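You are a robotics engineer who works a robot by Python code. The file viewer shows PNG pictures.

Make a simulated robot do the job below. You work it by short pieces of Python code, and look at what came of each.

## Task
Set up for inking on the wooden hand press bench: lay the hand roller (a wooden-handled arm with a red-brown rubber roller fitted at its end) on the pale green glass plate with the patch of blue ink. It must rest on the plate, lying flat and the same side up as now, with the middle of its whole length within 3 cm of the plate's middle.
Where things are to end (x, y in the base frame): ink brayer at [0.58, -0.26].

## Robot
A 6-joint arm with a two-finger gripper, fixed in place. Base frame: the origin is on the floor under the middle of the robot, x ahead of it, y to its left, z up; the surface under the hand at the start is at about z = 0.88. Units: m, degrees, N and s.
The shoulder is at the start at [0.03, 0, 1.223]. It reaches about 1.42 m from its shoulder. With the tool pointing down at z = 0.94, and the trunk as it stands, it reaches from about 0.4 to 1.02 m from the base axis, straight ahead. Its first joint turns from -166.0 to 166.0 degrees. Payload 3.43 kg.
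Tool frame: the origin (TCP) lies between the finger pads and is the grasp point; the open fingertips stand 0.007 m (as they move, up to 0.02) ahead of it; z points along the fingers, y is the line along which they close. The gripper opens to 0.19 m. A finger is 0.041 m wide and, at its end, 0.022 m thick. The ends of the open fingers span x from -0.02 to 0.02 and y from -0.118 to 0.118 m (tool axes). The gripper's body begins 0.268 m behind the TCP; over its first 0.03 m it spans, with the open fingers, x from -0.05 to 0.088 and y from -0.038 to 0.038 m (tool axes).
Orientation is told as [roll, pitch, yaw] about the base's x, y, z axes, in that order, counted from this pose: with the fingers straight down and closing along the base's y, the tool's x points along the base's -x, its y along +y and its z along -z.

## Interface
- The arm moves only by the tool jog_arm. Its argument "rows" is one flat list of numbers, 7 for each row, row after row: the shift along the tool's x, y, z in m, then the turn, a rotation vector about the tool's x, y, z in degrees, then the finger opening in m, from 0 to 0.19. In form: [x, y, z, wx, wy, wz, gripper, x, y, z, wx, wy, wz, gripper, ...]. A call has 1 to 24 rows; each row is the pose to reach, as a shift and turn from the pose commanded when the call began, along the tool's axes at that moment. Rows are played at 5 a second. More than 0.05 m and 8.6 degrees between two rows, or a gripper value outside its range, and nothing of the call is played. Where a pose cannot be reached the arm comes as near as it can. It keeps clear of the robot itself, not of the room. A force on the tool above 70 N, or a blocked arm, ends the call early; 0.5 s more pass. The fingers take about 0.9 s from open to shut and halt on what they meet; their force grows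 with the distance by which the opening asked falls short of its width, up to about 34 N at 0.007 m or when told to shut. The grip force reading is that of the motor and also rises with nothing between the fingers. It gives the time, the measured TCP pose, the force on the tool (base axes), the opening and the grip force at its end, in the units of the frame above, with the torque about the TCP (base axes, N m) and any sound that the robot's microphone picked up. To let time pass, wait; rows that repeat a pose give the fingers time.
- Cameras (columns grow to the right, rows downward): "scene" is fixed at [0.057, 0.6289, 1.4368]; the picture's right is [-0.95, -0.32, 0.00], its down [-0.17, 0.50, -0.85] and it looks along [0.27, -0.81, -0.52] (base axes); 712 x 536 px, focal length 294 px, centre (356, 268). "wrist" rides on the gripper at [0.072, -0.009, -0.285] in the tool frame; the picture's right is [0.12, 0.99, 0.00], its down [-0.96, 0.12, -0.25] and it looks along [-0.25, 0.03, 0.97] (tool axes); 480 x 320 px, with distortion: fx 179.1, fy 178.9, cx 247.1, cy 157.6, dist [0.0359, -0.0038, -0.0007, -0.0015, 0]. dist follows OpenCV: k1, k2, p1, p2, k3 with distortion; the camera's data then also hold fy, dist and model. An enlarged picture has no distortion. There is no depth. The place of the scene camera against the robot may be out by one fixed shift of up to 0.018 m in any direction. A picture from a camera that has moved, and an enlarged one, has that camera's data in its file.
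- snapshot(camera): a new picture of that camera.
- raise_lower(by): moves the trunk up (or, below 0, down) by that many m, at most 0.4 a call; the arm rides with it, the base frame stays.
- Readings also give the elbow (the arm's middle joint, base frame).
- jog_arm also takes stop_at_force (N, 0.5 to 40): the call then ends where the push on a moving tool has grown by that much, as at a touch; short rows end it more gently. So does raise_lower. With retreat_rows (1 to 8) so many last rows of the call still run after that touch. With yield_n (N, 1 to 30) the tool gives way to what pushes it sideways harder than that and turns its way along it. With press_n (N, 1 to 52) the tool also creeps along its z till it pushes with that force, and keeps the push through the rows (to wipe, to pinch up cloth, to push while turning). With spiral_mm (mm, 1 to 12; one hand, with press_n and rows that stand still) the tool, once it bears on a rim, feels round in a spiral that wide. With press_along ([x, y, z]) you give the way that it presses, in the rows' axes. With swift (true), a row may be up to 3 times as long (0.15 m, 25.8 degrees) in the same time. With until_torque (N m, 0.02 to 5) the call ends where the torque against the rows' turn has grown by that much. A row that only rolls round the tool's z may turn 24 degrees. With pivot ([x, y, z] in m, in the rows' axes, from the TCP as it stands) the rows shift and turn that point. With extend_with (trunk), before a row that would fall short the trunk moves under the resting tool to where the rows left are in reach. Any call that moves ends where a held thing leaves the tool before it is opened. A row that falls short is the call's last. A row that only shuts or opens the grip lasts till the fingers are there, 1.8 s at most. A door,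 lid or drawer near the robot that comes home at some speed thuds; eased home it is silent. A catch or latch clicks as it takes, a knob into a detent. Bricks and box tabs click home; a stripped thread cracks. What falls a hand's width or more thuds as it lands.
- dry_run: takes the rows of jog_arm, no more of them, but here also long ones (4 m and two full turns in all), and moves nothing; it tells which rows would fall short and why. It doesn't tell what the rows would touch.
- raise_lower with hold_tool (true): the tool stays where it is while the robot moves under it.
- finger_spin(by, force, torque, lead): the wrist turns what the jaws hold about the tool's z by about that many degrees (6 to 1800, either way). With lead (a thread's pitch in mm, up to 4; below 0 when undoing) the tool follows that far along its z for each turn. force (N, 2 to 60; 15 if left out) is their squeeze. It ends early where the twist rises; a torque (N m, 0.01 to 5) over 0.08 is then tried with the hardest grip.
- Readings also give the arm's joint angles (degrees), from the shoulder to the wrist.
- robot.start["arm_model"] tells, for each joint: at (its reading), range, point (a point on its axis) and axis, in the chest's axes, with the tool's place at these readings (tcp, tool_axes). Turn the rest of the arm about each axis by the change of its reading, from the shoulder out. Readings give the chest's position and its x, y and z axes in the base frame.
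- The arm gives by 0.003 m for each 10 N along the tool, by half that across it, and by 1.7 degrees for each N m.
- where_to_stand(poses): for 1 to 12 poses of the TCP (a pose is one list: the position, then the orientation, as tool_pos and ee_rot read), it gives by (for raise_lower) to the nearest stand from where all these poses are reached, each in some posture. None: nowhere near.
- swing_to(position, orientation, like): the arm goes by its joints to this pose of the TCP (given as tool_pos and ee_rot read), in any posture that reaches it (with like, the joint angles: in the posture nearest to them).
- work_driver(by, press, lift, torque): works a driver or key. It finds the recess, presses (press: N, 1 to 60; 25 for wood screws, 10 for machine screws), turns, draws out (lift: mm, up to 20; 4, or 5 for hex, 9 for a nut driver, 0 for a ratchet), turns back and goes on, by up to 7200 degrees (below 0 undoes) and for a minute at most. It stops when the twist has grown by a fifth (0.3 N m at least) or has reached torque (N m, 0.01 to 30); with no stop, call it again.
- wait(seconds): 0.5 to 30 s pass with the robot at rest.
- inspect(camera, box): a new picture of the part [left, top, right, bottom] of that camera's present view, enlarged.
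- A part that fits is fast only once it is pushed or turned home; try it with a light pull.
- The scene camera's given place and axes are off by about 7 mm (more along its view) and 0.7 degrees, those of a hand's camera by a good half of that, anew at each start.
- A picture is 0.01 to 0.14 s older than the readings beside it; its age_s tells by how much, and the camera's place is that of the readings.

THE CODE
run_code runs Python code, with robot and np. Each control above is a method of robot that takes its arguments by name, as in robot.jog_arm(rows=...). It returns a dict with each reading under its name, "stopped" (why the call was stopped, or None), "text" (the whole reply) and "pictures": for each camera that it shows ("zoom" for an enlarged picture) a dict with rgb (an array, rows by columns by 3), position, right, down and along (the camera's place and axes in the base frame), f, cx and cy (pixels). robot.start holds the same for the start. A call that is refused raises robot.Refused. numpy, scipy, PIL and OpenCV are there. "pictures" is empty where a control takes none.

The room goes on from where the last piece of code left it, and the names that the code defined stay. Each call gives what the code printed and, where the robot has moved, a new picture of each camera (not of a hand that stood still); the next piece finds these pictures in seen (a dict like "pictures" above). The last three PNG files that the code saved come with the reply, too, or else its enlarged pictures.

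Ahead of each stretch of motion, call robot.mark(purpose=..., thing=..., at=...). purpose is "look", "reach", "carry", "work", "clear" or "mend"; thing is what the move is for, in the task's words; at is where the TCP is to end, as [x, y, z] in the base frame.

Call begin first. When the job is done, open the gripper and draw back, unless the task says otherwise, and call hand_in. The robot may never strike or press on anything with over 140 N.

Request:
begin()

```text
The code runs in /workdir/runs/start0.
time: 0.0
tool_pos: [0.6265, -0.3882, 1.1627]
ee_rot: [0.0, 0.0, 0.0]
wrist_force: [0.2, 0.1, 0.7]
torque: [0.01, 0.0, 0.03]
grip_width: 0.19
finger_force: 0.1
joint angles: [33.1, 27.1, 0.0, 86.5, 0.0, 66.4, -33.1]
elbow: [0.2803, -0.1621, 1.7089]
trunk travel left (down, up): [-0.2, 0.24]
chest position: [0.0011, -0.0005, 1.2207]
chest axes: [[1.0, -0.0002, -0.0007], [0.0002, 1.0, 0.0], [0.0007, 0.0, 1.0]]
at 0 s; pictures: scene, wrist
```

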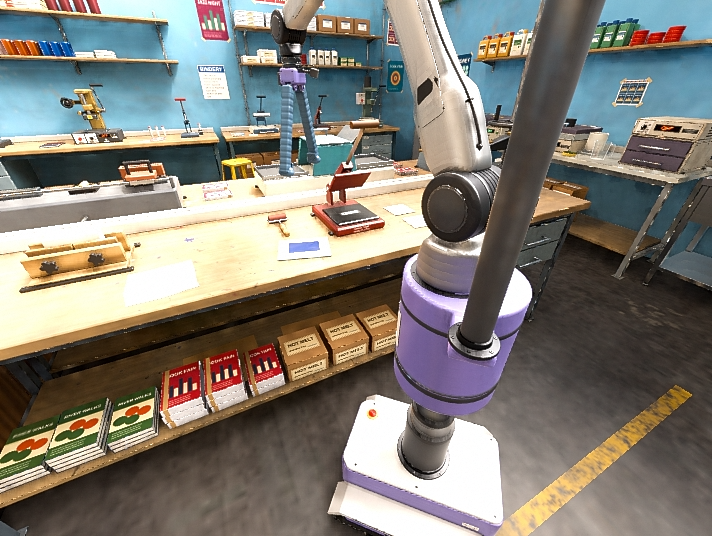

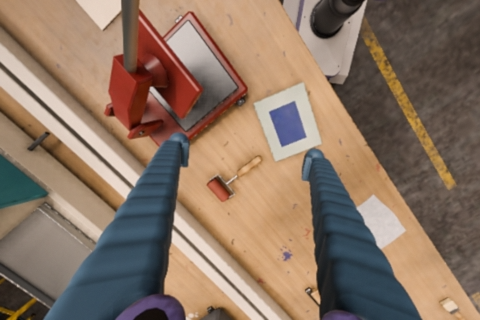

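```python
import numpy as np
from PIL import Image
print({k:v for k,v in robot.start.items() if k not in('pictures',)})
for c,p in robot.start['pictures'].items():
    print(c,{k:v for k,v in p.items() if k!='rgb'})
z1=robot.inspect(camera='wrist',box=[195,140,275,210])
z2=robot.inspect(camera='wrist',box=[240,75,335,170])
z3=robot.inspect(camera='scene',box=[250,195,350,270])
for z in (z1,z2,z3):
    p=z['pictures']['zoom']; print(p['rgb'].shape,{k:v for k,v in p.items() if k!='rgb'})
```

```text
{'stopped': None, 'text': 'time: 0.0\ntool_pos: [0.6265, -0.3882, 1.1627]\nee_rot: [0.0, 0.0, 0.0]\nwrist_force: [0.2, 0.1, 0.7]\ntorque: [0.01, 0.0, 0.03]\ngrip_width: 0.19\nfinger_force: 0.1\njoint angles: [33.1, 27.1, 0.0, 86.5, 0.0, 66.4, -33.1]\nelbow: [0.2803, -0.1621, 1.7089]\ntrunk travel left (down, up): [-0.2, 0.24]\nchest position: [0.0011, -0.0005, 1.2207]\nchest axes: [[1.0, -0.0002, -0.0007], [0.0002, 1.0, 0.0], [0.0007, 0.0, 1.0]]', 'time': 0.0, 'tool_pos': [0.6265, -0.3882, 1.1627], 'ee_rot': [0.0, 0.0, 0.0], 'wrist_force': [0.2, 0.1, 0.7], 'torque': [0.01, 0.0, 0.03], 'grip_width': 0.19, 'finger_force': 0.1, 'joint angles': [33.1, 27.1, 0.0, 86.5, 0.0, 66.4, -33.1], 'elbow': [0.2803, -0.1621, 1.7089], 'trunk travel left (down, up)': [-0.2, 0.24], 'chest position': [0.0011, -0.0005, 1.2207], 'chest axes': [[1.0, -0.0002, -0.0007], [0.0002, 1.0, 0.0], [0.0007, 0.0, 1.0]], 'arm_model': {'at': [33.06, 27.06, 0.0, 86.54, 0.0, 66.4, -33.06], 'range': [[-164.0, 164.0], [-84.0, 118.0], [0.0, 0.0], [2.0, 147.0], [-164.0, 164.0], [-115.0, 115.0], [-172.0, 172.0]], 'point': [[0.0292, 0.0, -0.1765], [0.0291, 0.0001, 0.0015], [0.0942, -0.0424, 0.1539], [0.2796, -0.1632, 0.4888], [0.4004, -0.2419, 0.4751], [0.6251, -0.3881, 0.3582], [0.6251, -0.3881, 0.2882]], 'axis': [[0.0007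, 0.0, -1.0], [0.5456, 0.8381, 0.0004], [0.0, 0.0, 0.0], [0.5456, 0.8381, 0.0004], [0.7683, -0.5, -0.3997], [0.5455, 0.8381, 0.0003], [0.0008, -0.0001, -1.0]], 'slides': [False, False, False, False, False, False, False], 'tcp': [0.6254, -0.3881, -0.0568], 'tool_axes': [[-1.0, 0.0, -0.0008], [0.0, 1.0, -0.0001], [0.0008, -0.0001, -1.0]]}}
scene {'position': array([0.057 , 0.6289, 1.4368]), 'right': array([-0.9485, -0.3167,  0.    ]), 'down': array([-0.1661,  0.4975, -0.8514]), 'along': array([ 0.2697, -0.8076, -0.5245]), 'f': 293.7, 'cx': 356.0, 'cy': 268.0, 'age_s': 0.048}
wrist {'position': array([ 0.5561, -0.3974,  1.4471]), 'right': array([-1.192e-01,  9.929e-01, -4.000e-04]), 'down': array([0.9625, 0.1156, 0.2454]), 'along': array([ 0.2437,  0.029 , -0.9695]), 'f': 179.1, 'cx': 247.1, 'cy': 157.6, 'fy': 178.9, 'dist': array([ 0.0359, -0.0038, -0.0007, -0.0015,  0.    ]), 'model': 'radial', 'age_s': 0.036}
(320, 480, 3) {'position': array([ 0.5561, -0.3974,  1.4471]), 'right': array([-1.192e-01,  9.929e-01, -4.000e-04]), 'down': array([0.9625, 0.1156, 0.2454]), 'along': array([ 0.2437,  0.029 , -0.9695]), 'f': 819.1, 'cx': 294.7, 'cy': 80.5, 'age_s': 0.036}
(320, 480, 3) {'position': array([ 0.5561, -0.3974,  1.4471]), 'right': array([-1.192e-01,  9.929e-01, -4.000e-04]), 'down': array([0.9625, 0.1156, 0.2454]), 'along': array([ 0.2437,  0.029 , -0.9695]), 'f': 607.0, 'cx': 104.0, 'cy': 277.8, 'age_s': 0.036}
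(536, 712, 3) {'position': array([0.057 , 0.6289, 1.4368]), 'right': array([-0.9485, -0.3167,  0.    ]), 'down': array([-0.1661,  0.4975, -0.8514]), 'along': array([ 0.2697, -0.8076, -0.5245]), 'f': 2091.2, 'cx': 754.7, 'cy': 520.8, 'age_s': 0.048}
at 0 s; pictures: 002_zoom.png, 003_zoom.png, 004_zoom.png
```

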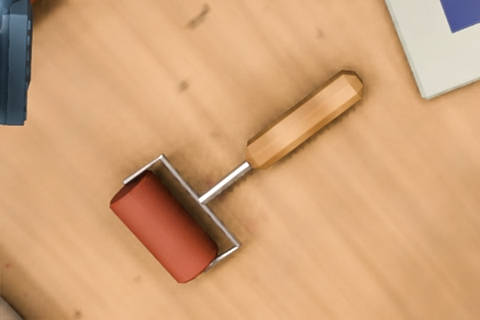

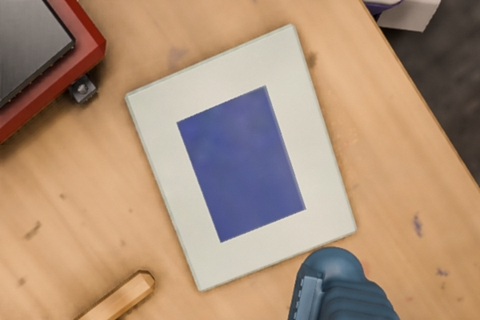

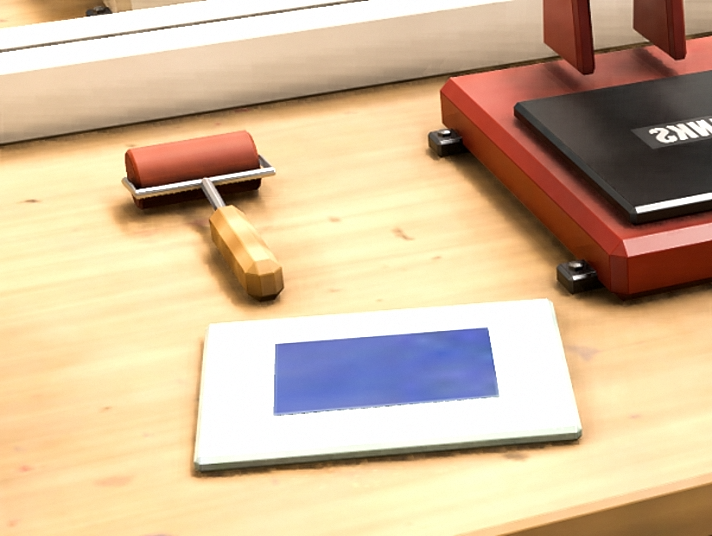

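```python
P1,P2,P3=[z['pictures']['zoom'] for z in (z1,z2,z3)]
def ray(p,u,v):
    d=np.array(p['along'])+np.array(p['right'])*(u-p['cx'])/p['f']+np.array(p['down'])*(v-p['cy'])/p['f']
    return np.array(p['position']),d/np.linalg.norm(d)
def onz(p,u,v,z):
    o,d=ray(p,u,v); return o+d*(z-o[2])/d[2]
def tri(a,b):
    (o1,d1),(o2,d2)=a,b
    t=np.linalg.lstsq(np.c_[d1,-d2],o2-o1,rcond=None)[0]
    A,B=o1+t[0]*d1,o2+t[1]*d2
    return ((A+B)/2).round(4),round(np.linalg.norm(A-B),4)
def proj(p,X):
    d=np.array(X)-p['position']
    return np.array([p['cx']+p['f']*d@p['right']/(d@p['along']),p['cy']+p['f']*d@p['down']/(d@p['along'])])
# plate corners
wp=[(126,95),(293,24),(357,231),(200,291)]
sp=[(552,298),(581,432),(195,464),(208,324)]
for w,s in zip(wp,sp):
    print(tri(ray(P2,*w),ray(P3,*s)), onz(P2,*w,0.886).round(4), onz(P3,*s,0.886).round(4))
wi=[(177,122),(266,86),(305,209),(220,242)]
si=[(488,328),(498,396),(274,414),(275,344)]
for w,s in zip(wi,si):
    print(tri(ray(P2,*w),ray(P3,*s)), onz(P2,*w,0.886).round(4), onz(P3,*s,0.886).round(4))
print('brayer')
for n,w,s in [('hend',(355,80),(266,283)),('hstart',(250,163),(220,207)),('T',(201,201),(206,181)),('c1',(162,156),(274,171)),('c2',(239,246),(135,193))]:
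    print(n,tri(ray(P1,*w),ray(P3,*s)),onz(P1,*w,0.895).round(4))
for c,b in (('scene',[262,205,302,240]),):
    zz=robot.inspect(camera=c,box=b)
zb=robot.inspect(camera='scene',box=[270,100,400,260])
zc=robot.inspect(camera='wrist',box=[80,0,280,160])
```

```text
(array([ 0.5254, -0.3839,  0.9061]), np.float64(0.01)) [ 0.529  -0.3812  0.886 ] [ 0.5387 -0.4249  0.886 ]
(array([ 0.452 , -0.2513,  0.8997]), np.float64(0.0091)) [ 0.4536 -0.2457  0.886 ] [ 0.458  -0.2761  0.886 ]
(array([ 0.6219, -0.158 ,  0.901 ]), np.float64(0.001)) [ 0.6241 -0.1511  0.886 ] [ 0.6371 -0.18    0.886 ]
(array([ 0.6936, -0.2918,  0.9066]), np.float64(0.0005)) [ 0.6991 -0.2877  0.886 ] [ 0.718  -0.3275  0.886 ]
(array([ 0.5434, -0.3369,  0.9063]), np.float64(0.0076)) [ 0.5465 -0.3329  0.886 ] [ 0.5584 -0.3752  0.886 ]
(array([ 0.505 , -0.2658,  0.9051]), np.float64(0.0075)) [ 0.5067 -0.2594  0.886 ] [ 0.5175 -0.2995  0.886 ]
(array([ 0.6066, -0.2109,  0.9054]), np.float64(0.0026)) [ 0.6096 -0.2035  0.886 ] [ 0.6252 -0.2416  0.886 ]
(array([ 0.6454, -0.2814,  0.9066]), np.float64(0.0019)) [ 0.6497 -0.2766  0.886 ] [ 0.6672 -0.3169  0.886 ]
brayer
hend (array([ 0.6847, -0.3415,  0.9116]), np.float64(0.0018)) [ 0.6895 -0.3393  0.895 ]
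hstart (array([ 0.7488, -0.4045,  0.925 ]), np.float64(0.0017)) [ 0.759  -0.4053  0.895 ]
T (array([ 0.7782, -0.4352,  0.9266]), np.float64(0.0007)) [ 0.7921 -0.4374  0.895 ]
c1 (array([ 0.7481, -0.4647,  0.9261]), np.float64(0.0033)) [ 0.7612 -0.4681  0.895 ]
c2 (array([ 0.8099, -0.4057,  0.9257]), np.float64(0.0016)) [ 0.8239 -0.4065  0.895 ]
at 0 s; pictures: 005_zoom.png, 006_zoom.png, 007_zoom.png
```

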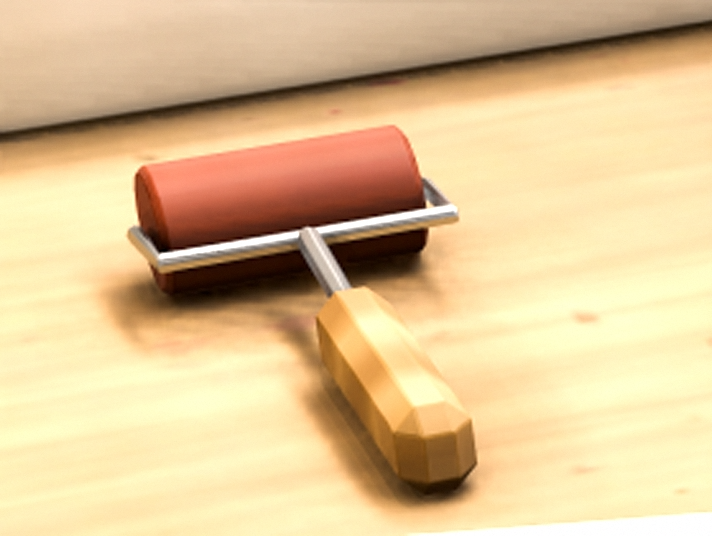

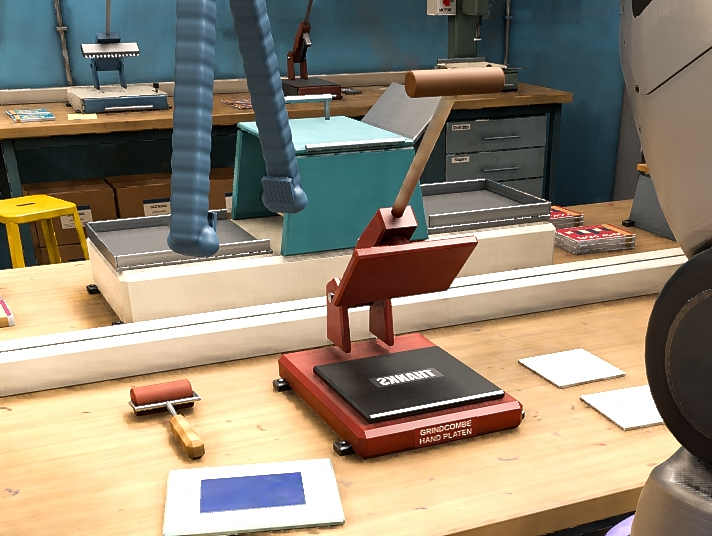

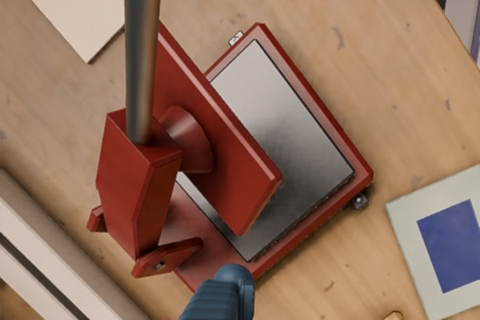

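```python
from scipy.spatial.transform import Rotation as Rot
import cv2
PB=zb['pictures']['zoom']; PC=zc['pictures']['zoom']
print('lever base',tri(ray(PC,140,138),ray(PB,398,213)))
print('platen corner',tri(ray(PC,282,178),ray(PB,353,256)))
print('foot',tri(ray(PC,361,201),ray(PB,343,445)))
# lever top : plane through wrist cam and lever line
o,d1=ray(PC,140,138); _,d2=ray(PC,143,0); n=np.cross(d1,d2)
os_,ds=ray(PB,447,95); t=((o-os_)@n)/(ds@n); print('lever top',os_+t*ds)
# fingertips in scene vs known
for y in (-0.106,0.106):
    print(proj(PB,[0.6265,-0.3882+y,1.1627-0.007]))
R0=np.diag([-1.,1,-1])
def Rof(rpy): return Rot.from_euler('xyz',rpy,degrees=True).as_matrix()@R0
def rows_to(cur_p,cur_rpy,poses):
    Rc=Rof(cur_rpy); out=[]
    for p,rpy,g in poses:
        s=Rc.T@(np.array(p)-np.array(cur_p))
        w=Rot.from_matrix(Rc.T@Rof(rpy)).as_rotvec(degrees=True)
        out+=[*map(float,s),*map(float,w),float(g)]
    return out
p0=np.array(robot.start['tool_pos'])
r=robot.dry_run(rows=rows_to(p0,[0,0,0],[([0.738,-0.386,0.98],[0,0,-44],0.08),([0.738,-0.386,0.905],[0,0,-44],0.08),([0.66,-0.32,0.97],[0,0,-10],0.08),([0.57,-0.265,0.91],[0,0,29],0.08)]))
print(r['text'])
```

```text
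lever base (array([ 0.5082, -0.5781,  1.1577]), np.float64(0.021))
platen corner (array([ 0.5252, -0.4774,  1.13  ]), np.float64(0.0115))
foot (array([ 0.5246, -0.4192,  0.9082]), np.float64(0.0112))
lever top [ 0.4012562  -0.47121646  1.31148091]
[276.14523101 225.60926875]
[187.62131145 270.01467833]
every row is in reach
at 0 s; pictures: scene, wrist
```

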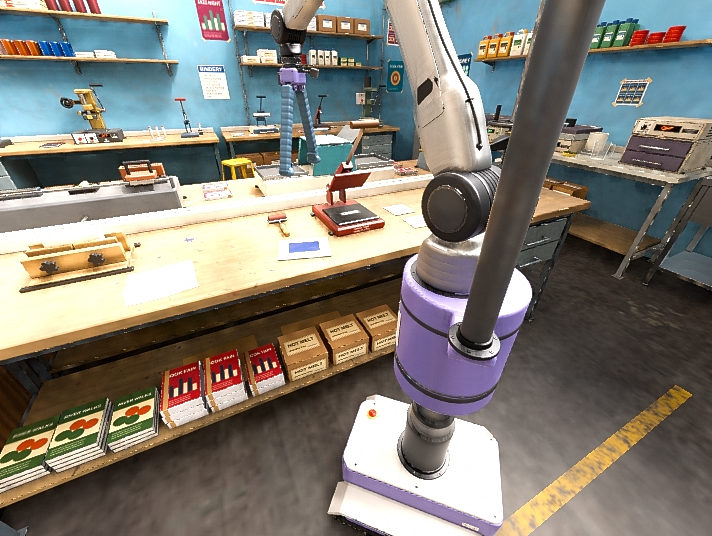

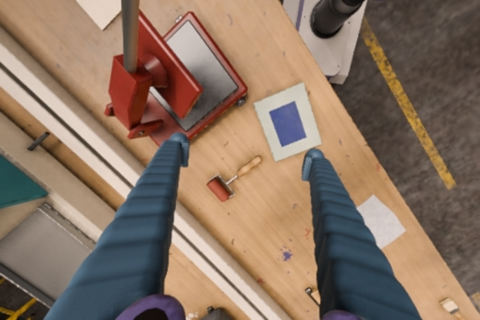

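```python
def ease(n):
    t=np.arange(1,n+1)/n
    return 0.5*t+0.5*(3*t*t-2*t**3)
pa=np.array([0.738,-0.386,0.975])
poses=[]
for s in ease(9):
    h=1-(1-s)**1.5
    p=np.r_[p0[:2]+(pa-p0)[:2]*h,p0[2]+(pa[2]-p0[2])*s]
    poses.append((p,[0,0,-44*s],0.19+(0.07-0.19)*h))
robot.mark(purpose='reach',thing='hand roller',at=[0.738,-0.386,0.905])
r=robot.jog_arm(rows=rows_to(p0,[0,0,0],poses))
print(r['text'])
cur_p,cur_rpy=pa,[0,0,-44]
z4=robot.inspect(camera='wrist',box=[165,90,315,220])
z5=robot.inspect(camera='scene',box=[240,175,330,245])
z6=robot.inspect(camera='wrist',box=[160,0,400,160])
```

```text
time: 3.0
tool_pos: [0.7361, -0.3855, 0.9767]
ee_rot: [-0.2, -0.1, -43.9]
wrist_force: [1.0, -0.2, -0.3]
torque: [0.0, 0.0, 0.0]
grip_width: 0.0698
finger_force: 0.0
joint angles: [28.6, 43.6, 0.0, 81.6, -0.1, 54.6, 15.3]
elbow: [0.4023, -0.2036, 1.6055]
joints allow a turn about the tool's z of: [150.0, -180.0]
trunk travel left (down, up): [-0.2, 0.24]
chest position: [0.0013, -0.0005, 1.2207]
chest axes: [[1.0, -0.0002, -0.0009], [0.0002, 1.0, 0.0], [0.0009, 0.0, 1.0]]
at 3 s; pictures: scene, wrist, 011_zoom.png, 012_zoom.png, 013_zoom.png
```

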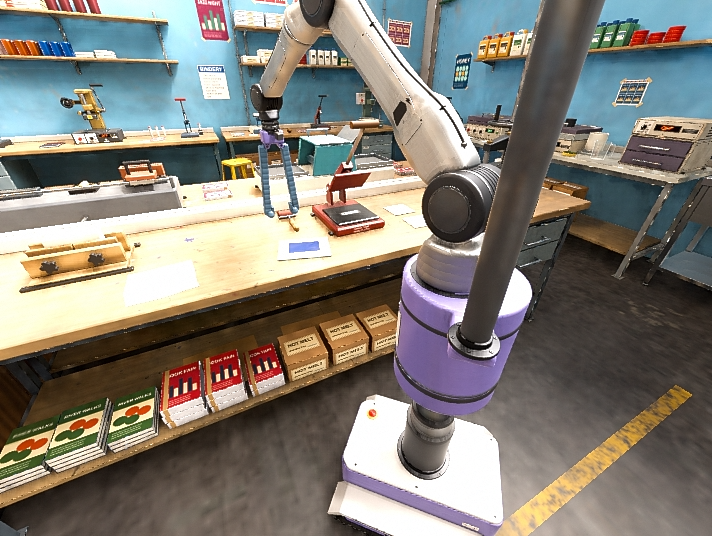

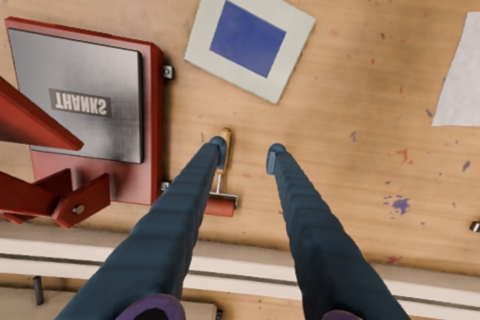

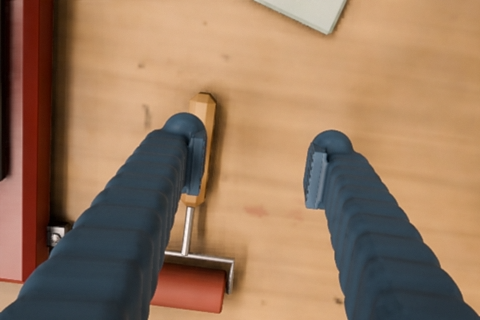

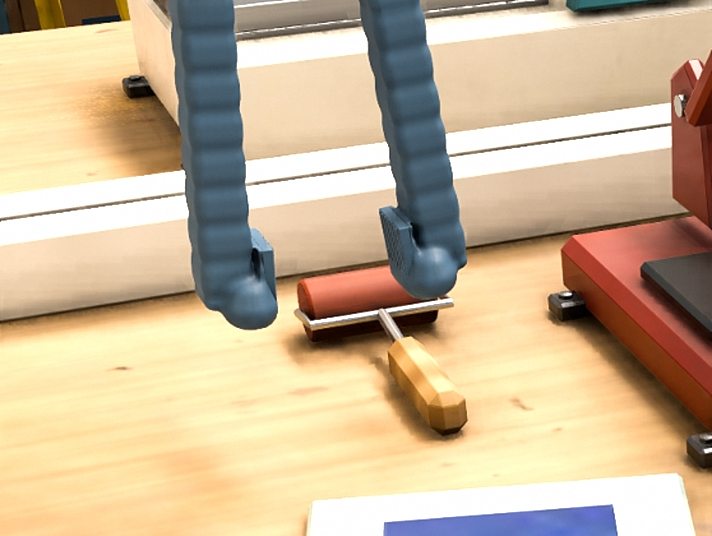

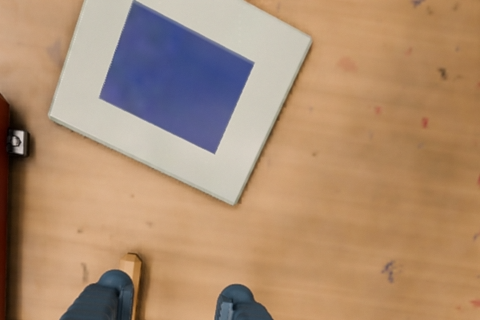

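```python
P4,P5,P6=[z['pictures']['zoom'] for z in (z4,z5,z6)]
for P in (P4,P5,P6): print({k:v for k,v in P.items() if k!='rgb'})
print('plate')
for a,b in [((126,95),(49,116)),((357,231),(312,38)),((200,291),(235,205)),((177,122),(99,98)),((305,209),(254,62)),((220,242),(215,154))]:
    print(tri(ray(P2,*a),ray(P6,*b)),onz(P2,*a,0.886).round(4),onz(P6,*b,0.886).round(4))
print('brayer')
for n,a,b in [('hend',(355,78),(204,93)),('hstart',(250,163),(191,207)),('T',(201,201),(185,254)),('c2',(239,246),(232,261))]:
    print(n,tri(ray(P1,*a),ray(P4,*b)),onz(P1,*a,0.9).round(4),onz(P4,*b,0.9).round(4))
tp=np.array(r['tool_pos']); Rm=Rof(r['ee_rot'])
for y in (-0.035,0,0.035):
    for zt in (0,0.018):
        print(y,zt,proj(P4,tp+Rm@[0,y,zt]).round(1),proj(P5,tp+Rm@[0,y,zt]).round(1))
print(proj(P4,[0.738,-0.386,0.9]))
```

```text
{'position': array([ 0.678 , -0.3405,  1.2617]), 'right': array([ 0.6015,  0.7988, -0.0033]), 'down': array([ 0.7739, -0.5816,  0.2506]), 'along': array([ 0.1983, -0.1534, -0.968 ]), 'f': 442.2, 'cx': 256.9, 'cy': 166.1, 'age_s': 0.033}
{'position': array([0.057 , 0.6289, 1.4368]), 'right': array([-0.9485, -0.3167,  0.    ]), 'down': array([-0.1661,  0.4975, -0.8514]), 'along': array([ 0.2697, -0.8076, -0.5245]), 'f': 2249.0, 'cx': 899.7, 'cy': 712.1, 'age_s': 0.045}
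{'position': array([ 0.678 , -0.3405,  1.2617]), 'right': array([ 0.6015,  0.7988, -0.0033]), 'down': array([ 0.7739, -0.5816,  0.2506]), 'along': array([ 0.1983, -0.1534, -0.968 ]), 'f': 363.8, 'cx': 175.1, 'cy': 313.6, 'age_s': 0.033}
plate
(array([ 0.5284, -0.3806,  0.8782]), np.float64(0.0007)) [ 0.529  -0.3812  0.886 ] [ 0.5313 -0.3795  0.886 ]
(array([ 0.6248, -0.1484,  0.8814]), np.float64(0.0013)) [ 0.6241 -0.1511  0.886 ] [ 0.6256 -0.15    0.886 ]
(array([ 0.703 , -0.2841,  0.8703]), np.float64(0.0011)) [ 0.6991 -0.2877  0.886 ] [ 0.7019 -0.2859  0.886 ]
(array([ 0.5464, -0.3323,  0.8814]), np.float64(0.0001)) [ 0.5465 -0.3329  0.886 ] [ 0.548  -0.3324  0.886 ]
(array([ 0.6098, -0.2021,  0.8848]), np.float64(0.0018)) [ 0.6096 -0.2035  0.886 ] [ 0.6101 -0.2016  0.886 ]
(array([ 0.6512, -0.2736,  0.8761]), np.float64(0.0016)) [ 0.6497 -0.2766  0.886 ] [ 0.6518 -0.2745  0.886 ]
brayer
hend (array([ 0.6665, -0.3643,  1.0336]), np.float64(0.0307)) [ 0.6869 -0.34    0.9   ] [ 0.6774 -0.3953  0.9   ]
hstart (array([ 0.7094, -0.4072,  1.0538]), np.float64(0.0184)) [ 0.7571 -0.4052  0.9   ] [ 0.747  -0.4655  0.9   ]
T (array([ 0.7303, -0.4281,  1.0533]), np.float64(0.0115)) [ 0.7899 -0.437   0.9   ] [ 0.7782 -0.4977  0.9   ]
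c2 (array([ 0.7416, -0.4049,  1.074 ]), np.float64(0.0085)) [ 0.8215 -0.4064  0.9   ] [ 0.8088 -0.4684  0.9   ]
-0.035 0 [204.4 159.5] [377.7 293. ]
-0.035 0.018 [207.4 153.5] [381.7 323.2]
0 0 [256.8 165.7] [315.9 303.9]
0 0.018 [256.8 159.3] [320.4 334.4]
0.035 0 [308.8 171.8] [252.6 315.1]
0.035 0.018 [305.9 165.1] [257.7 345.9]
[258.0243164  144.83478019]
at 3 s; pictures: none, as the robot has not moved
```

```python
z7=robot.inspect(camera='wrist',box=[190,120,260,225])
z8=robot.inspect(camera='scene',box=[265,200,315,240])
z9=robot.inspect(camera='wrist',box=[165,90,315,220])
P7,P8,P9=[z['pictures']['zoom'] for z in (z7,z8,z9)]
print(z9['text'])
print(np.abs(P9['rgb'].astype(float)-P4['rgb']).mean())
for P in (P7,P8): print({k:v for k,v in P.items() if k!='rgb'})
```

```text
2.47 times; it has an f, cx and cy of its own
3.9512065972222223
{'position': array([ 0.678 , -0.3405,  1.2617]), 'right': array([ 0.6015,  0.7988, -0.0033]), 'down': array([ 0.7739, -0.5816,  0.2506]), 'along': array([ 0.1983, -0.1534, -0.968 ]), 'f': 546.7, 'cx': 306.9, 'cy': 114.6, 'age_s': 0.033}
{'position': array([0.057 , 0.6289, 1.4368]), 'right': array([-0.9485, -0.3167,  0.    ]), 'down': array([-0.1661,  0.4975, -0.8514]), 'along': array([ 0.2697, -0.8076, -0.5245]), 'f': 3935.7, 'cx': 1240.4, 'cy': 911.2, 'age_s': 0.045}
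at 3 s; pictures: 015_zoom.png, 016_zoom.png, 017_zoom.png
```

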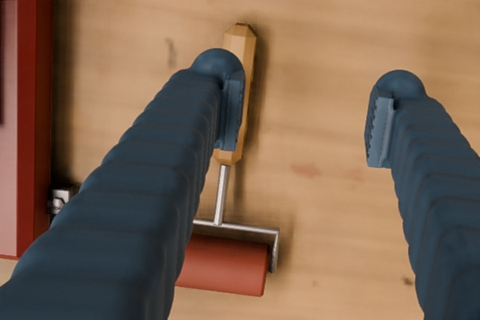

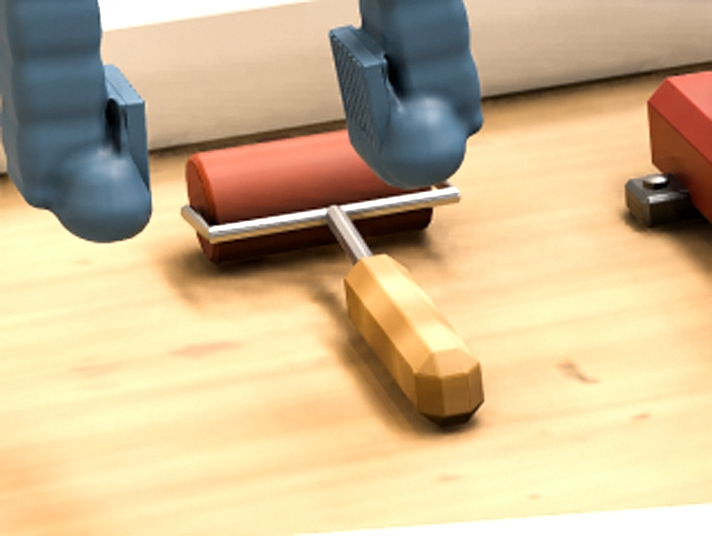

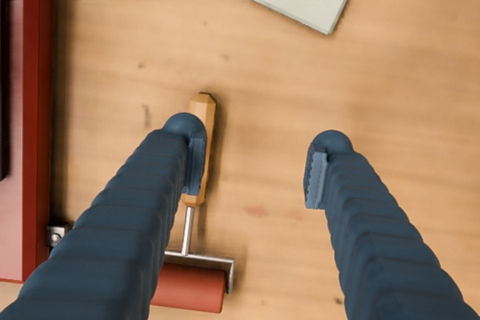

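```python
from scipy.optimize import least_squares
T0=(np.array(robot.start['tool_pos']),Rof(robot.start['ee_rot'])); T1=(np.array(r['tool_pos']),Rof(r['ee_rot']))
def adj(p,kind,x,T=None):
    q=dict(p)
    if kind=='s':
        dR=Rot.from_rotvec(x[3:6]).as_matrix(); q['position']=p['position']+x[0:3]
    else:
        dR=Rot.from_rotvec(T[1]@x[9:12]).as_matrix(); q['position']=p['position']+T[1]@x[6:9]
    for k in('right','down','along'): q[k]=dR@p[k]
    return q
W0=lambda P:(P,'w',T0); W1=lambda P:(P,'w',T1); S=lambda P:(P,'s',None)
pts={
 'pA':[(W0(P2),(126,95)),(W1(P6),(49,116)),(S(P3),(552,298))],
 'pB':[(W0(P2),(293,24)),(S(P3),(581,432))],
 'pC':[(W0(P2),(357,231)),(W1(P6),(312,38)),(S(P3),(195,464))],
 'pD':[(W0(P2),(200,291)),(W1(P6),(235,205)),(S(P3),(208,324))],
 'iA':[(W0(P2),(177,122)),(W1(P6),(99,98)),(S(P3),(488,328))],
 'iB':[(W0(P2),(266,86)),(S(P3),(498,396))],
 'iC':[(W0(P2),(305,209)),(W1(P6),(254,62)),(S(P3),(274,414))],
 'iD':[(W0(P2),(220,242)),(W1(P6),(215,154)),(S(P3),(275,344))],
 'knot':[(W0(P2),(33,231)),(W1(P7),(171,48)),(S(P8),(574,371))],
 'red':[(W1(P7),(306,170)),(S(P8),(205,349))],
 'bolt1':[(W0(P2),(84,89)),(W1(P6),(15,141)),(S(P3),(574,264))],
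 'bolt2':[(W1(P7),(59,205)),(S(P8),(655,181))],
 'T':[(W1(P7),(218,223)),(S(P8),(333,212))],
 'c2':[(W1(P7),(276,232)),(S(P8),(212,233))],
 'ax2':[(W1(P7),(274,270)),(S(P8),(186,211))],
 'hs':[(W1(P7),(225,163)),(S(P8),(364,260))],
 'T0':[(W0(P1),(201,201)),(S(P3),(206,181))],
 'c20':[(W0(P1),(239,246)),(S(P3),(135,193))],
 'c10':[(W0(P1),(162,156)),(S(P3),(274,171))],
}
names=list(pts)
X0=[tri(ray(o[0][0][0],*o[0][1]),ray(o[-1][0][0],*o[-1][1]))[0] for o in pts.values()]
# fingertip balls: params y1,z1 (open .07), y0,z0 (open .19)
balls=[(T1,0,+1,S(P8),(101,195)),(T1,0,-1,S(P8),(417,140)),(T1,0,+1,W1(P7),(397,97)),(T1,0,-1,W1(P7),(217,75)),
       (T0,1,+1,S(PB),(195,235)),(T0,1,-1,S(PB),(288,195))]
def res(x):
    out=[*(x[0:3]/0.011),*(x[3:6]/np.radians(0.5)),*(x[6:9]/0.003),*(x[9:12]/np.radians(0.3))]
    b=x[12:16]
    out+=[(b[1]-0.004)/0.002,(b[3]+0.008)/0.002,(b[0]-0.05)/0.003,(b[2]-0.108)/0.004]
    for i,n in enumerate(names):
        X=x[16+3*i:19+3*i]
        for (P,k,T),uv in pts[n]:
            out+=list((proj(adj(P,k,x,T),X)-uv)/(P['f']*(0.0012 if k=='s' else 0.003)))
    for T,j,s,(P,k,TT),uv in balls:
        X=T[0]+T[1]@[0,s*b[2*j],b[2*j+1]]
        out+=list((proj(adj(P,k,x,TT),X)-uv)/(P['f']*(0.0015 if k=='s' else 0.004)))
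    return np.array(out)
sol=least_squares(res,np.r_[np.zeros(12),0.05,0.004,0.108,-0.008,np.ravel(X0)])
x=sol.x; C=np.sqrt(np.diag(np.linalg.inv(sol.jac.T@sol.jac)))
print(sol.cost,x[:3].round(4),np.degrees(x[3:6]).round(2),x[6:9].round(4),np.degrees(x[9:12]).round(2),x[12:16].round(4))
XX={n:x[16+3*i:19+3*i] for i,n in enumerate(names)}
for i,n in enumerate(names): print(n,XX[n].round(4),C[16+3*i:19+3*i].round(4))
print(sol.fun[-12:].round(1))
```

```text
36.43570622347988 [ 0.0196 -0.0036 -0.0196] [-0.06  0.15 -0.01] [-0.0112  0.0053 -0.003 ] [0.73 0.26 0.28] [ 0.05    0.0071  0.1092 -0.0105]
pA [ 0.5374 -0.3847  0.8891] [0.0014 0.0013 0.0024]
pB [ 0.462  -0.2473  0.8863] [0.0019 0.0021 0.0026]
pC [ 0.6336 -0.1544  0.8861] [0.0016 0.002  0.0023]
pD [ 0.7089 -0.2918  0.8886] [0.0012 0.0013 0.0025]
iA [ 0.5552 -0.337   0.8898] [0.0014 0.0014 0.0024]
iB [ 0.5156 -0.2622  0.8907] [0.0017 0.002  0.0026]
iC [ 0.6184 -0.2077  0.8901] [0.0014 0.0017 0.0023]
iD [ 0.6591 -0.2804  0.8895] [0.0012 0.0014 0.0024]
knot [ 0.6682 -0.4544  0.8828] [0.0011 0.0013 0.0027]
red [ 0.7971 -0.434   0.8803] [0.0015 0.0016 0.0031]
bolt1 [ 0.5371 -0.4227  0.8957] [0.0014 0.0013 0.0024]
bolt2 [ 0.7056 -0.593   0.8935] [0.0015 0.0027 0.0034]
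T [ 0.7842 -0.5029  0.9053] [0.0016 0.002  0.0033]
c2 [ 0.815  -0.4743  0.9044] [0.0017 0.0019 0.0033]
ax2 [ 0.8391 -0.4955  0.9014] [0.002  0.0021 0.0035]
hs [ 0.7527 -0.4701  0.9045] [0.0014 0.0017 0.003 ]
T0 [ 0.7965 -0.4397  0.9061] [0.0019 0.002  0.0029]
c20 [ 0.8284 -0.4093  0.9057] [0.0019 0.002  0.0029]
c10 [ 0.766  -0.4702  0.9052] [0.0018 0.002  0.003 ]
[-0.6  0.2 -0.7  0.3 -0.2  2.6 -0.3  3.   0.5  0.9 -0.3 -0.1]
at 3 s; pictures: none, as the robot has not moved
```

```python
def res2(x):
    out=[*(x[0:3]/0.011),*(x[3:6]/np.radians(0.5)),*(x[6:9]/0.003),*(x[9:12]/np.radians(0.3))]
    b=x[12:16]; bx=x[-1]
    out+=[(b[1]-0.005)/0.002,(b[3]+0.007)/0.002,(b[0]-0.048)/0.003,(b[2]-0.107)/0.004,(bx-0.009)/0.004]
    for i,n in enumerate(names):
        X=x[16+3*i:19+3*i]
        for (P,k,T),uv in pts[n]:
            out+=list((proj(adj(P,k,x,T),X)-uv)/(P['f']*(0.0012 if k=='s' else 0.003)))
    for T,j,s,(P,k,TT),uv in balls:
        X=T[0]+T[1]@[bx if j==0 else 0,s*b[2*j],b[2*j+1]]
        out+=list((proj(adj(P,k,x,TT),X)-uv)/(P['f']*(0.0015 if k=='s' else 0.004)))
    return np.array(out)
sol=least_squares(res2,np.r_[np.zeros(12),0.05,0.004,0.108,-0.008,np.ravel(X0),0.009])
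x=sol.x; C=np.sqrt(np.diag(np.linalg.inv(sol.jac.T@sol.jac)))
print(sol.cost,x[:3].round(4),np.degrees(x[3:6]).round(2),x[6:9].round(4),np.degrees(x[9:12]).round(2),x[12:16].round(4),x[-1])
XX={n:x[16+3*i:19+3*i] for i,n in enumerate(names)}
for i,n in enumerate(names): print(n,XX[n].round(4),C[16+3*i:19+3*i].round(4))
print(sol.fun[-12:].round(1))
A7=adj(P7,'w',x,T1); A1=adj(P1,'w',x,T0); A8=adj(P8,'s',x)
print('hend',tri(ray(A7,242,25),ray(A8,449,392)),onz(A7,242,25,0.897))
print('plate mid',np.mean([XX[k] for k in('pA','pB','pC','pD')],0))
for n,uv,z in [('hend',(355,78),0.897),('hs',(250,163),0.902),('T',(201,201),0.904),('rollfar',(143,243),0.904),('rollA',(125,182),0.904),('rollB',(203,271),0.904),('hl',(290,110),0.9),('hr',(311,136),0.9)]:
    print(n,onz(A1,*uv,z).round(4))
print('far now',onz(A7,215,292,0.905), onz(A7,263,296,0.905))
```

```text
9.450609345984823 [ 0.011   0.0014 -0.0166] [-0.03  0.45  0.25] [-0.0011  0.0015 -0.002 ] [ 0.1  -0.21 -0.04] [ 0.0497  0.0067  0.1087 -0.0083] 0.011336917177077157
pA [ 0.5326 -0.3811  0.8866] [0.0015 0.0014 0.0024]
pB [ 0.4559 -0.2446  0.8843] [0.0021 0.0022 0.0026]
pC [ 0.6275 -0.1493  0.884 ] [0.0017 0.0021 0.0024]
pD [ 0.7038 -0.2868  0.886 ] [0.0014 0.0015 0.0025]
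iA [ 0.55   -0.3332  0.8873] [0.0015 0.0014 0.0024]
iB [ 0.5097 -0.2593  0.8885] [0.0019 0.002  0.0026]
iC [ 0.6125 -0.203   0.8879] [0.0016 0.0018 0.0023]
iD [ 0.6537 -0.2756  0.8871] [0.0014 0.0015 0.0024]
knot [ 0.6639 -0.4505  0.8797] [0.0013 0.0014 0.0028]
red [ 0.7937 -0.4293  0.8769] [0.0016 0.0017 0.0032]
bolt1 [ 0.5324 -0.4192  0.893 ] [0.0015 0.0014 0.0024]
bolt2 [ 0.702  -0.589   0.8907] [0.0016 0.0028 0.0035]
T [ 0.7808 -0.4988  0.902 ] [0.0017 0.0021 0.0034]
c2 [ 0.8119 -0.47    0.9008] [0.0018 0.002  0.0033]
ax2 [ 0.8366 -0.4917  0.8975] [0.002  0.0022 0.0036]
hs [ 0.7488 -0.4656  0.9016] [0.0015 0.0018 0.0031]
T0 [ 0.7933 -0.4365  0.9023] [0.0019 0.002  0.003 ]
c20 [ 0.8254 -0.4058  0.9017] [0.002 0.002 0.003]
c10 [ 0.7625 -0.4672  0.9015] [0.0019 0.002  0.003 ]
[ 0.3 -0.6 -0.  -0.2  0.3 -0.   0.2  0.1 -0.1  0.6 -1.  -0.1]
hend (array([ 0.6811, -0.3975,  0.8918]), np.float64(0.0017)) [ 0.68038483 -0.39718798  0.897     ]
plate mid [ 0.57995634 -0.26544627  0.8852171 ]
hend [ 0.6913 -0.3389  0.897 ]
hs [ 0.7605 -0.4046  0.902 ]
T [ 0.7926 -0.4363  0.904 ]
rollfar [ 0.8302 -0.475   0.904 ]
rollA [ 0.7847 -0.4912  0.904 ]
rollB [ 0.8471 -0.4298  0.904 ]
hl [ 0.7188 -0.3811  0.9   ]
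hr [ 0.736  -0.3641  0.9   ]
far now [ 0.82180424 -0.53479058  0.905     ] [ 0.84577535 -0.50829783  0.905     ]
at 3 s; pictures: none, as the robot has not moved
```

```python
pg=np.array([0.7315,-0.4488,0.902]); yg=-45.4
pb=np.r_[pg[:2],0.925]
poses=[]
for s in ease(7):
    h=min(1,s/0.8); h=1-(1-h)**1.6
    poses.append((np.r_[cur_p[:2]+(pb-cur_p)[:2]*h,cur_p[2]+(pb[2]-cur_p[2])*s**1.8],[0,0,-44+(yg+44)*h],0.07))
robot.mark(purpose='reach',thing='hand roller',at=pg.tolist())
r2=robot.jog_arm(rows=rows_to(cur_p,cur_rpy,poses))
print(r2['text'])
cur_p,cur_rpy=pb,[0,0,yg]
z10=robot.inspect(camera='wrist',box=[175,110,315,250])
z11=robot.inspect(camera='scene',box=[265,200,320,242])
P10,P11=[z['pictures']['zoom'] for z in (z10,z11)]
T2=(np.array(r2['tool_pos']),Rof(r2['ee_rot']))
A10=adj(P10,'w',x,T2)
print('pred grasp pt',proj(A10,[pg[0],pg[1],0.896]),'T',proj(A10,XX['T']),'hs',proj(A10,XX['hs']))
```

```text
time: 4.8
tool_pos: [0.731, -0.4483, 0.9274]
ee_rot: [-0.2, -0.1, -45.4]
wrist_force: [-0.2, -0.1, -0.5]
torque: [-0.01, -0.01, 0.01]
grip_width: 0.0698
finger_force: 0.0
joint angles: [32.6, 48.8, 0.0, 77.7, -0.3, 53.4, 12.9]
elbow: [0.4174, -0.2459, 1.5634]
joints allow a turn about the tool's z of: [160.0, -180.0]
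trunk travel left (down, up): [-0.2, 0.24]
chest position: [0.0012, -0.0004, 1.2207]
chest axes: [[1.0, -0.0001, -0.0008], [0.0001, 1.0, -0.0001], [0.0008, 0.0001, 1.0]]
pred grasp pt [244.02833313  95.06748585] T [233.69070889 179.44227848] hs [240.91726426 126.05676152]
at 5 s; pictures: scene, wrist, 019_zoom.png, 020_zoom.png
```

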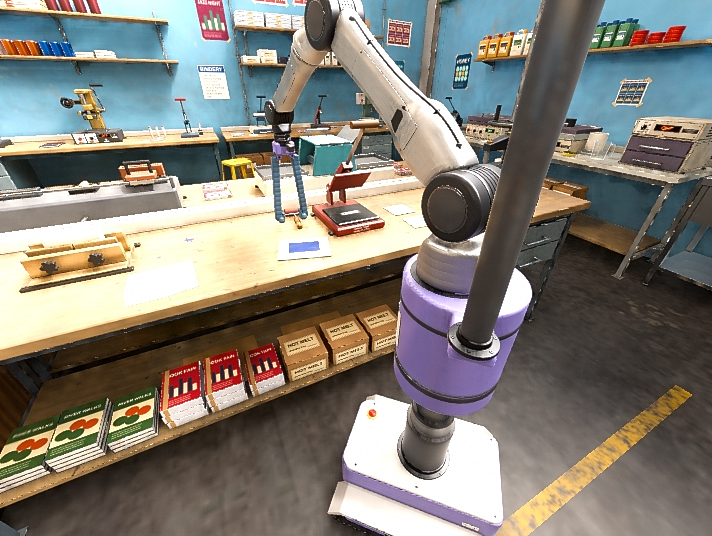

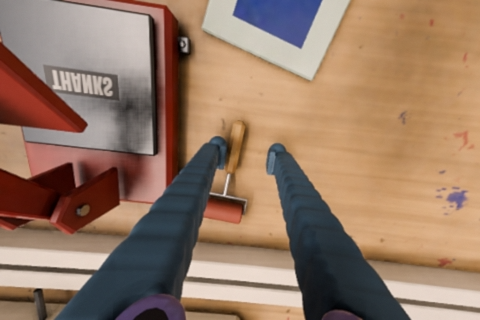

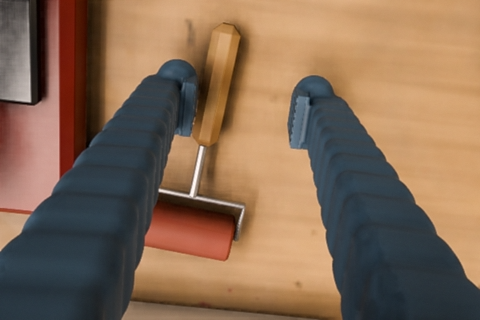

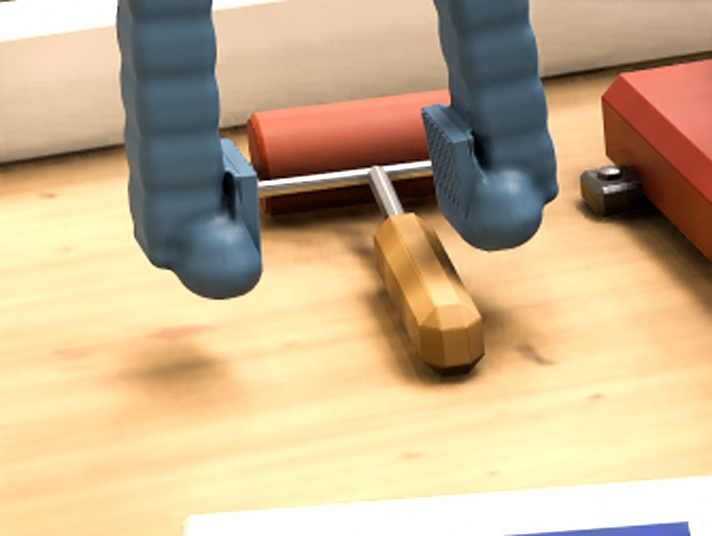

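```python
w=robot.wait(seconds=1.0); print(w['text'])
z12=robot.inspect(camera='wrist',box=[175,110,315,250])
z13=robot.inspect(camera='scene',box=[265,200,320,242])
P12,P13=[z['pictures']['zoom'] for z in (z12,z13)]
A11=adj(P11,'s',x)
for n,a,b in [('hend',(227,24),(452,345)),('hs',(203,146),(397,215)),('T',(193,195),(377,173))]:
    print(n,tri(ray(A10,*a),ray(A11,*b)))
```

```text
time: 5.8
tool_pos: [0.731, -0.4483, 0.9273]
ee_rot: [-0.2, -0.1, -45.4]
wrist_force: [0.8, 0.6, 0.1]
mean force: [0.19, -0.09, 0.02]
torque: [0.01, 0.01, 0.02]
grip_width: 0.0698
finger_force: 0.3
joint angles: [32.6, 48.8, 0.0, 77.8, -0.3, 53.3, 12.9]
elbow: [0.4192, -0.2472, 1.5652]
trunk travel left (down, up): [-0.2, 0.24]
chest position: [0.0014, -0.0005, 1.2207]
chest axes: [[1.0, -0.0001, -0.001], [0.0001, 1.0, 0.0001], [0.001, -0.0001, 1.0]]
hend (array([ 0.6808, -0.4246,  0.8909]), np.float64(0.0013))
hs (array([ 0.7429, -0.5001,  0.9015]), np.float64(0.0001))
T (array([ 0.7706, -0.5346,  0.9014]), np.float64(0.0008))
at 6 s; pictures: scene, wrist, 023_zoom.png, 024_zoom.png
```

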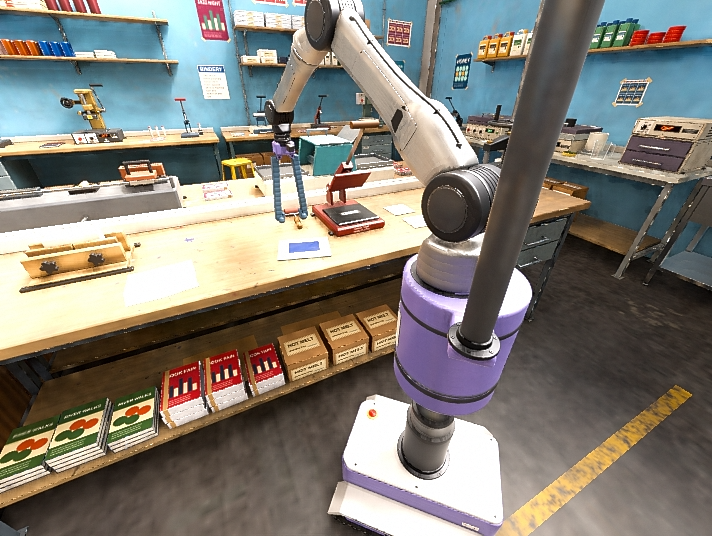

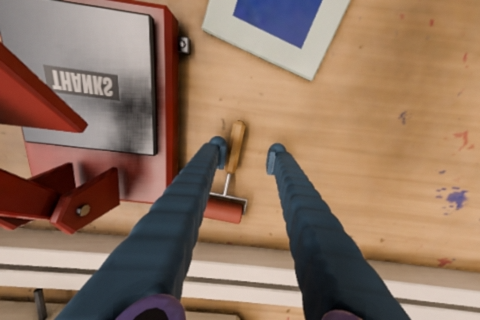

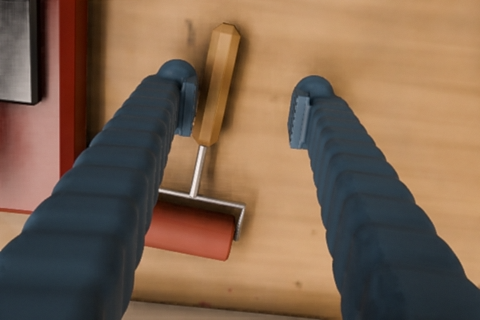

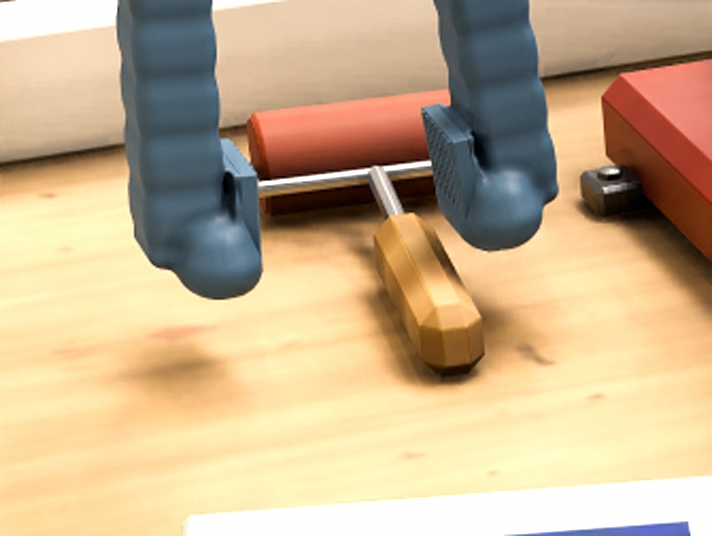

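```python
pg=np.array([0.7271,-0.4807,0.9005]); yg2=-50.8
poses=[]
for s in np.arange(1,6)/5:
    h=min(1,s/0.8); h=1-(1-h)**1.5
    poses.append((np.r_[cur_p[:2]+(pg-cur_p)[:2]*h,cur_p[2]+(pg[2]-cur_p[2])*s**1.7],[0,0,yg+(yg2-yg)*h],0.07-0.015*s**2))
robot.mark(purpose='reach',thing='hand roller',at=pg.tolist())
r3=robot.jog_arm(rows=rows_to(cur_p,cur_rpy,poses),stop_at_force=6)
print(r3['text'])
cur_p,cur_rpy=pg,[0,0,yg2]
z14=robot.inspect(camera='wrist',box=[175,110,315,250])
z15=robot.inspect(camera='scene',box=[265,200,320,242])
P14,P15=[z['pictures']['zoom'] for z in (z14,z15)]
T3=(np.array(r3['tool_pos']),Rof(r3['ee_rot']))
A14=adj(P14,'w',x,T3)
print('pred T',proj(A14,[0.7706,-0.5346,0.9014]),'hs',proj(A14,[0.7429,-0.5001,0.9015]),'hend',proj(A14,[0.6808,-0.4246,0.8909]))
```

```text
time: 8.0
tool_pos: [0.7272, -0.4816, 0.9019]
ee_rot: [-0.1, 0.0, -50.8]
wrist_force: [-0.3, -0.3, -0.1]
torque: [0.05, 0.02, 0.04]
grip_width: 0.0545
finger_force: 0.2
joint angles: [34.6, 51.6, 0.0, 75.5, -0.1, 52.9, 16.2]
elbow: [0.422, -0.2702, 1.54]
joints allow a turn about the tool's z of: [150.0, -180.0]
trunk travel left (down, up): [-0.2, 0.24]
chest position: [0.0015, -0.0006, 1.2207]
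chest axes: [[1.0, 0.0, -0.0011], [0.0, 1.0, 0.0002], [0.0011, -0.0002, 1.0]]
pred T [231.43584361 192.82479057] hs [238.68089947 137.97305387] hend [254.72851134   0.87042778]
at 8 s; pictures: scene, wrist, 027_zoom.png, 028_zoom.png
```

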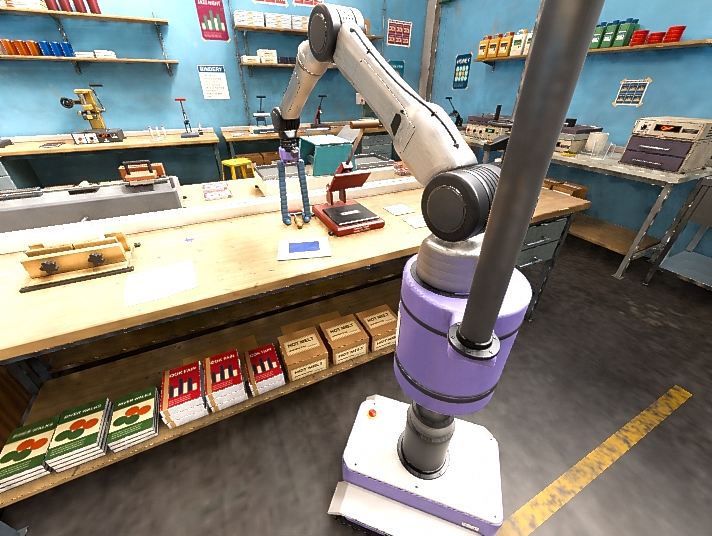

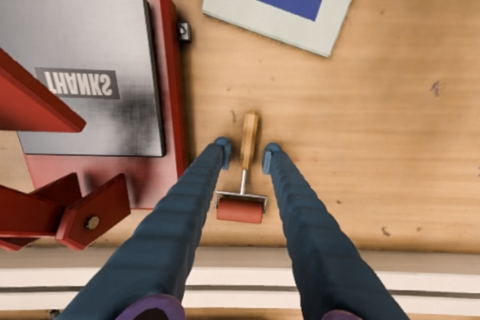

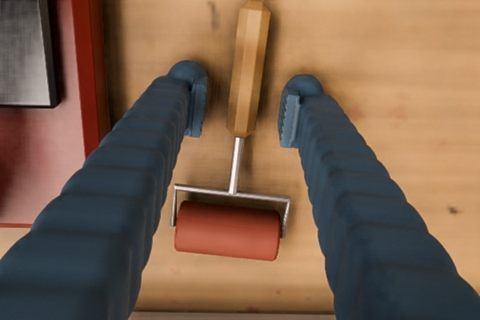

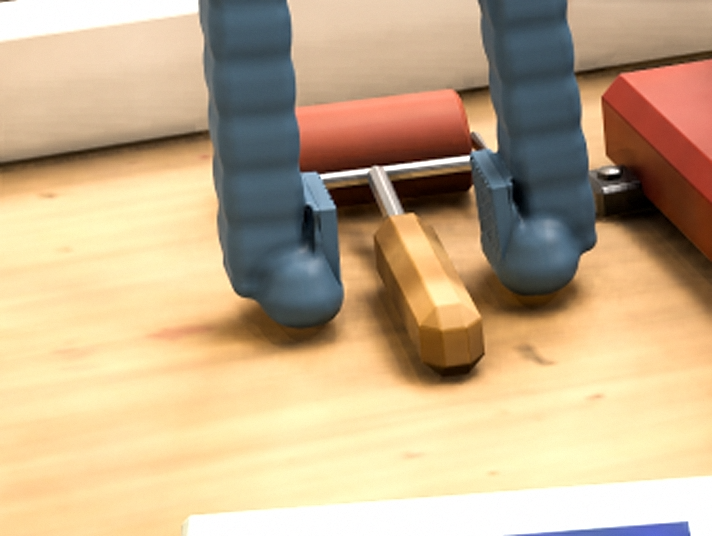

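```python
G=0.012
r4=robot.jog_arm(rows=[0,0,0,0,0,0,G]); print(r4['text'])
z16=robot.inspect(camera='wrist',box=[175,100,315,240])
z17=robot.inspect(camera='scene',box=[265,200,320,242])
P16,P17=[z['pictures']['zoom'] for z in (z16,z17)]
```

```text
time: 8.6
tool_pos: [0.7274, -0.4813, 0.9023]
ee_rot: [-0.1, 0.0, -50.8]
wrist_force: [0.2, 0.9, 0.0]
mean force: [0.04, -0.09, 0.32]
torque: [-0.02, -0.08, -0.06]
grip_width: 0.0218
finger_force: 28.7
joint angles: [34.6, 51.6, 0.0, 75.4, -0.1, 53.0, 16.3]
elbow: [0.4187, -0.271, 1.5417]
joints allow a turn about the tool's z of: [150.0, -180.0]
trunk travel left (down, up): [-0.2, 0.24]
chest position: [0.0014, -0.0005, 1.2207]
chest axes: [[1.0, 0.0, -0.001], [0.0, 1.0, 0.0001], [0.001, -0.0001, 1.0]]
at 9 s; pictures: scene, wrist, 031_zoom.png, 032_zoom.png
```

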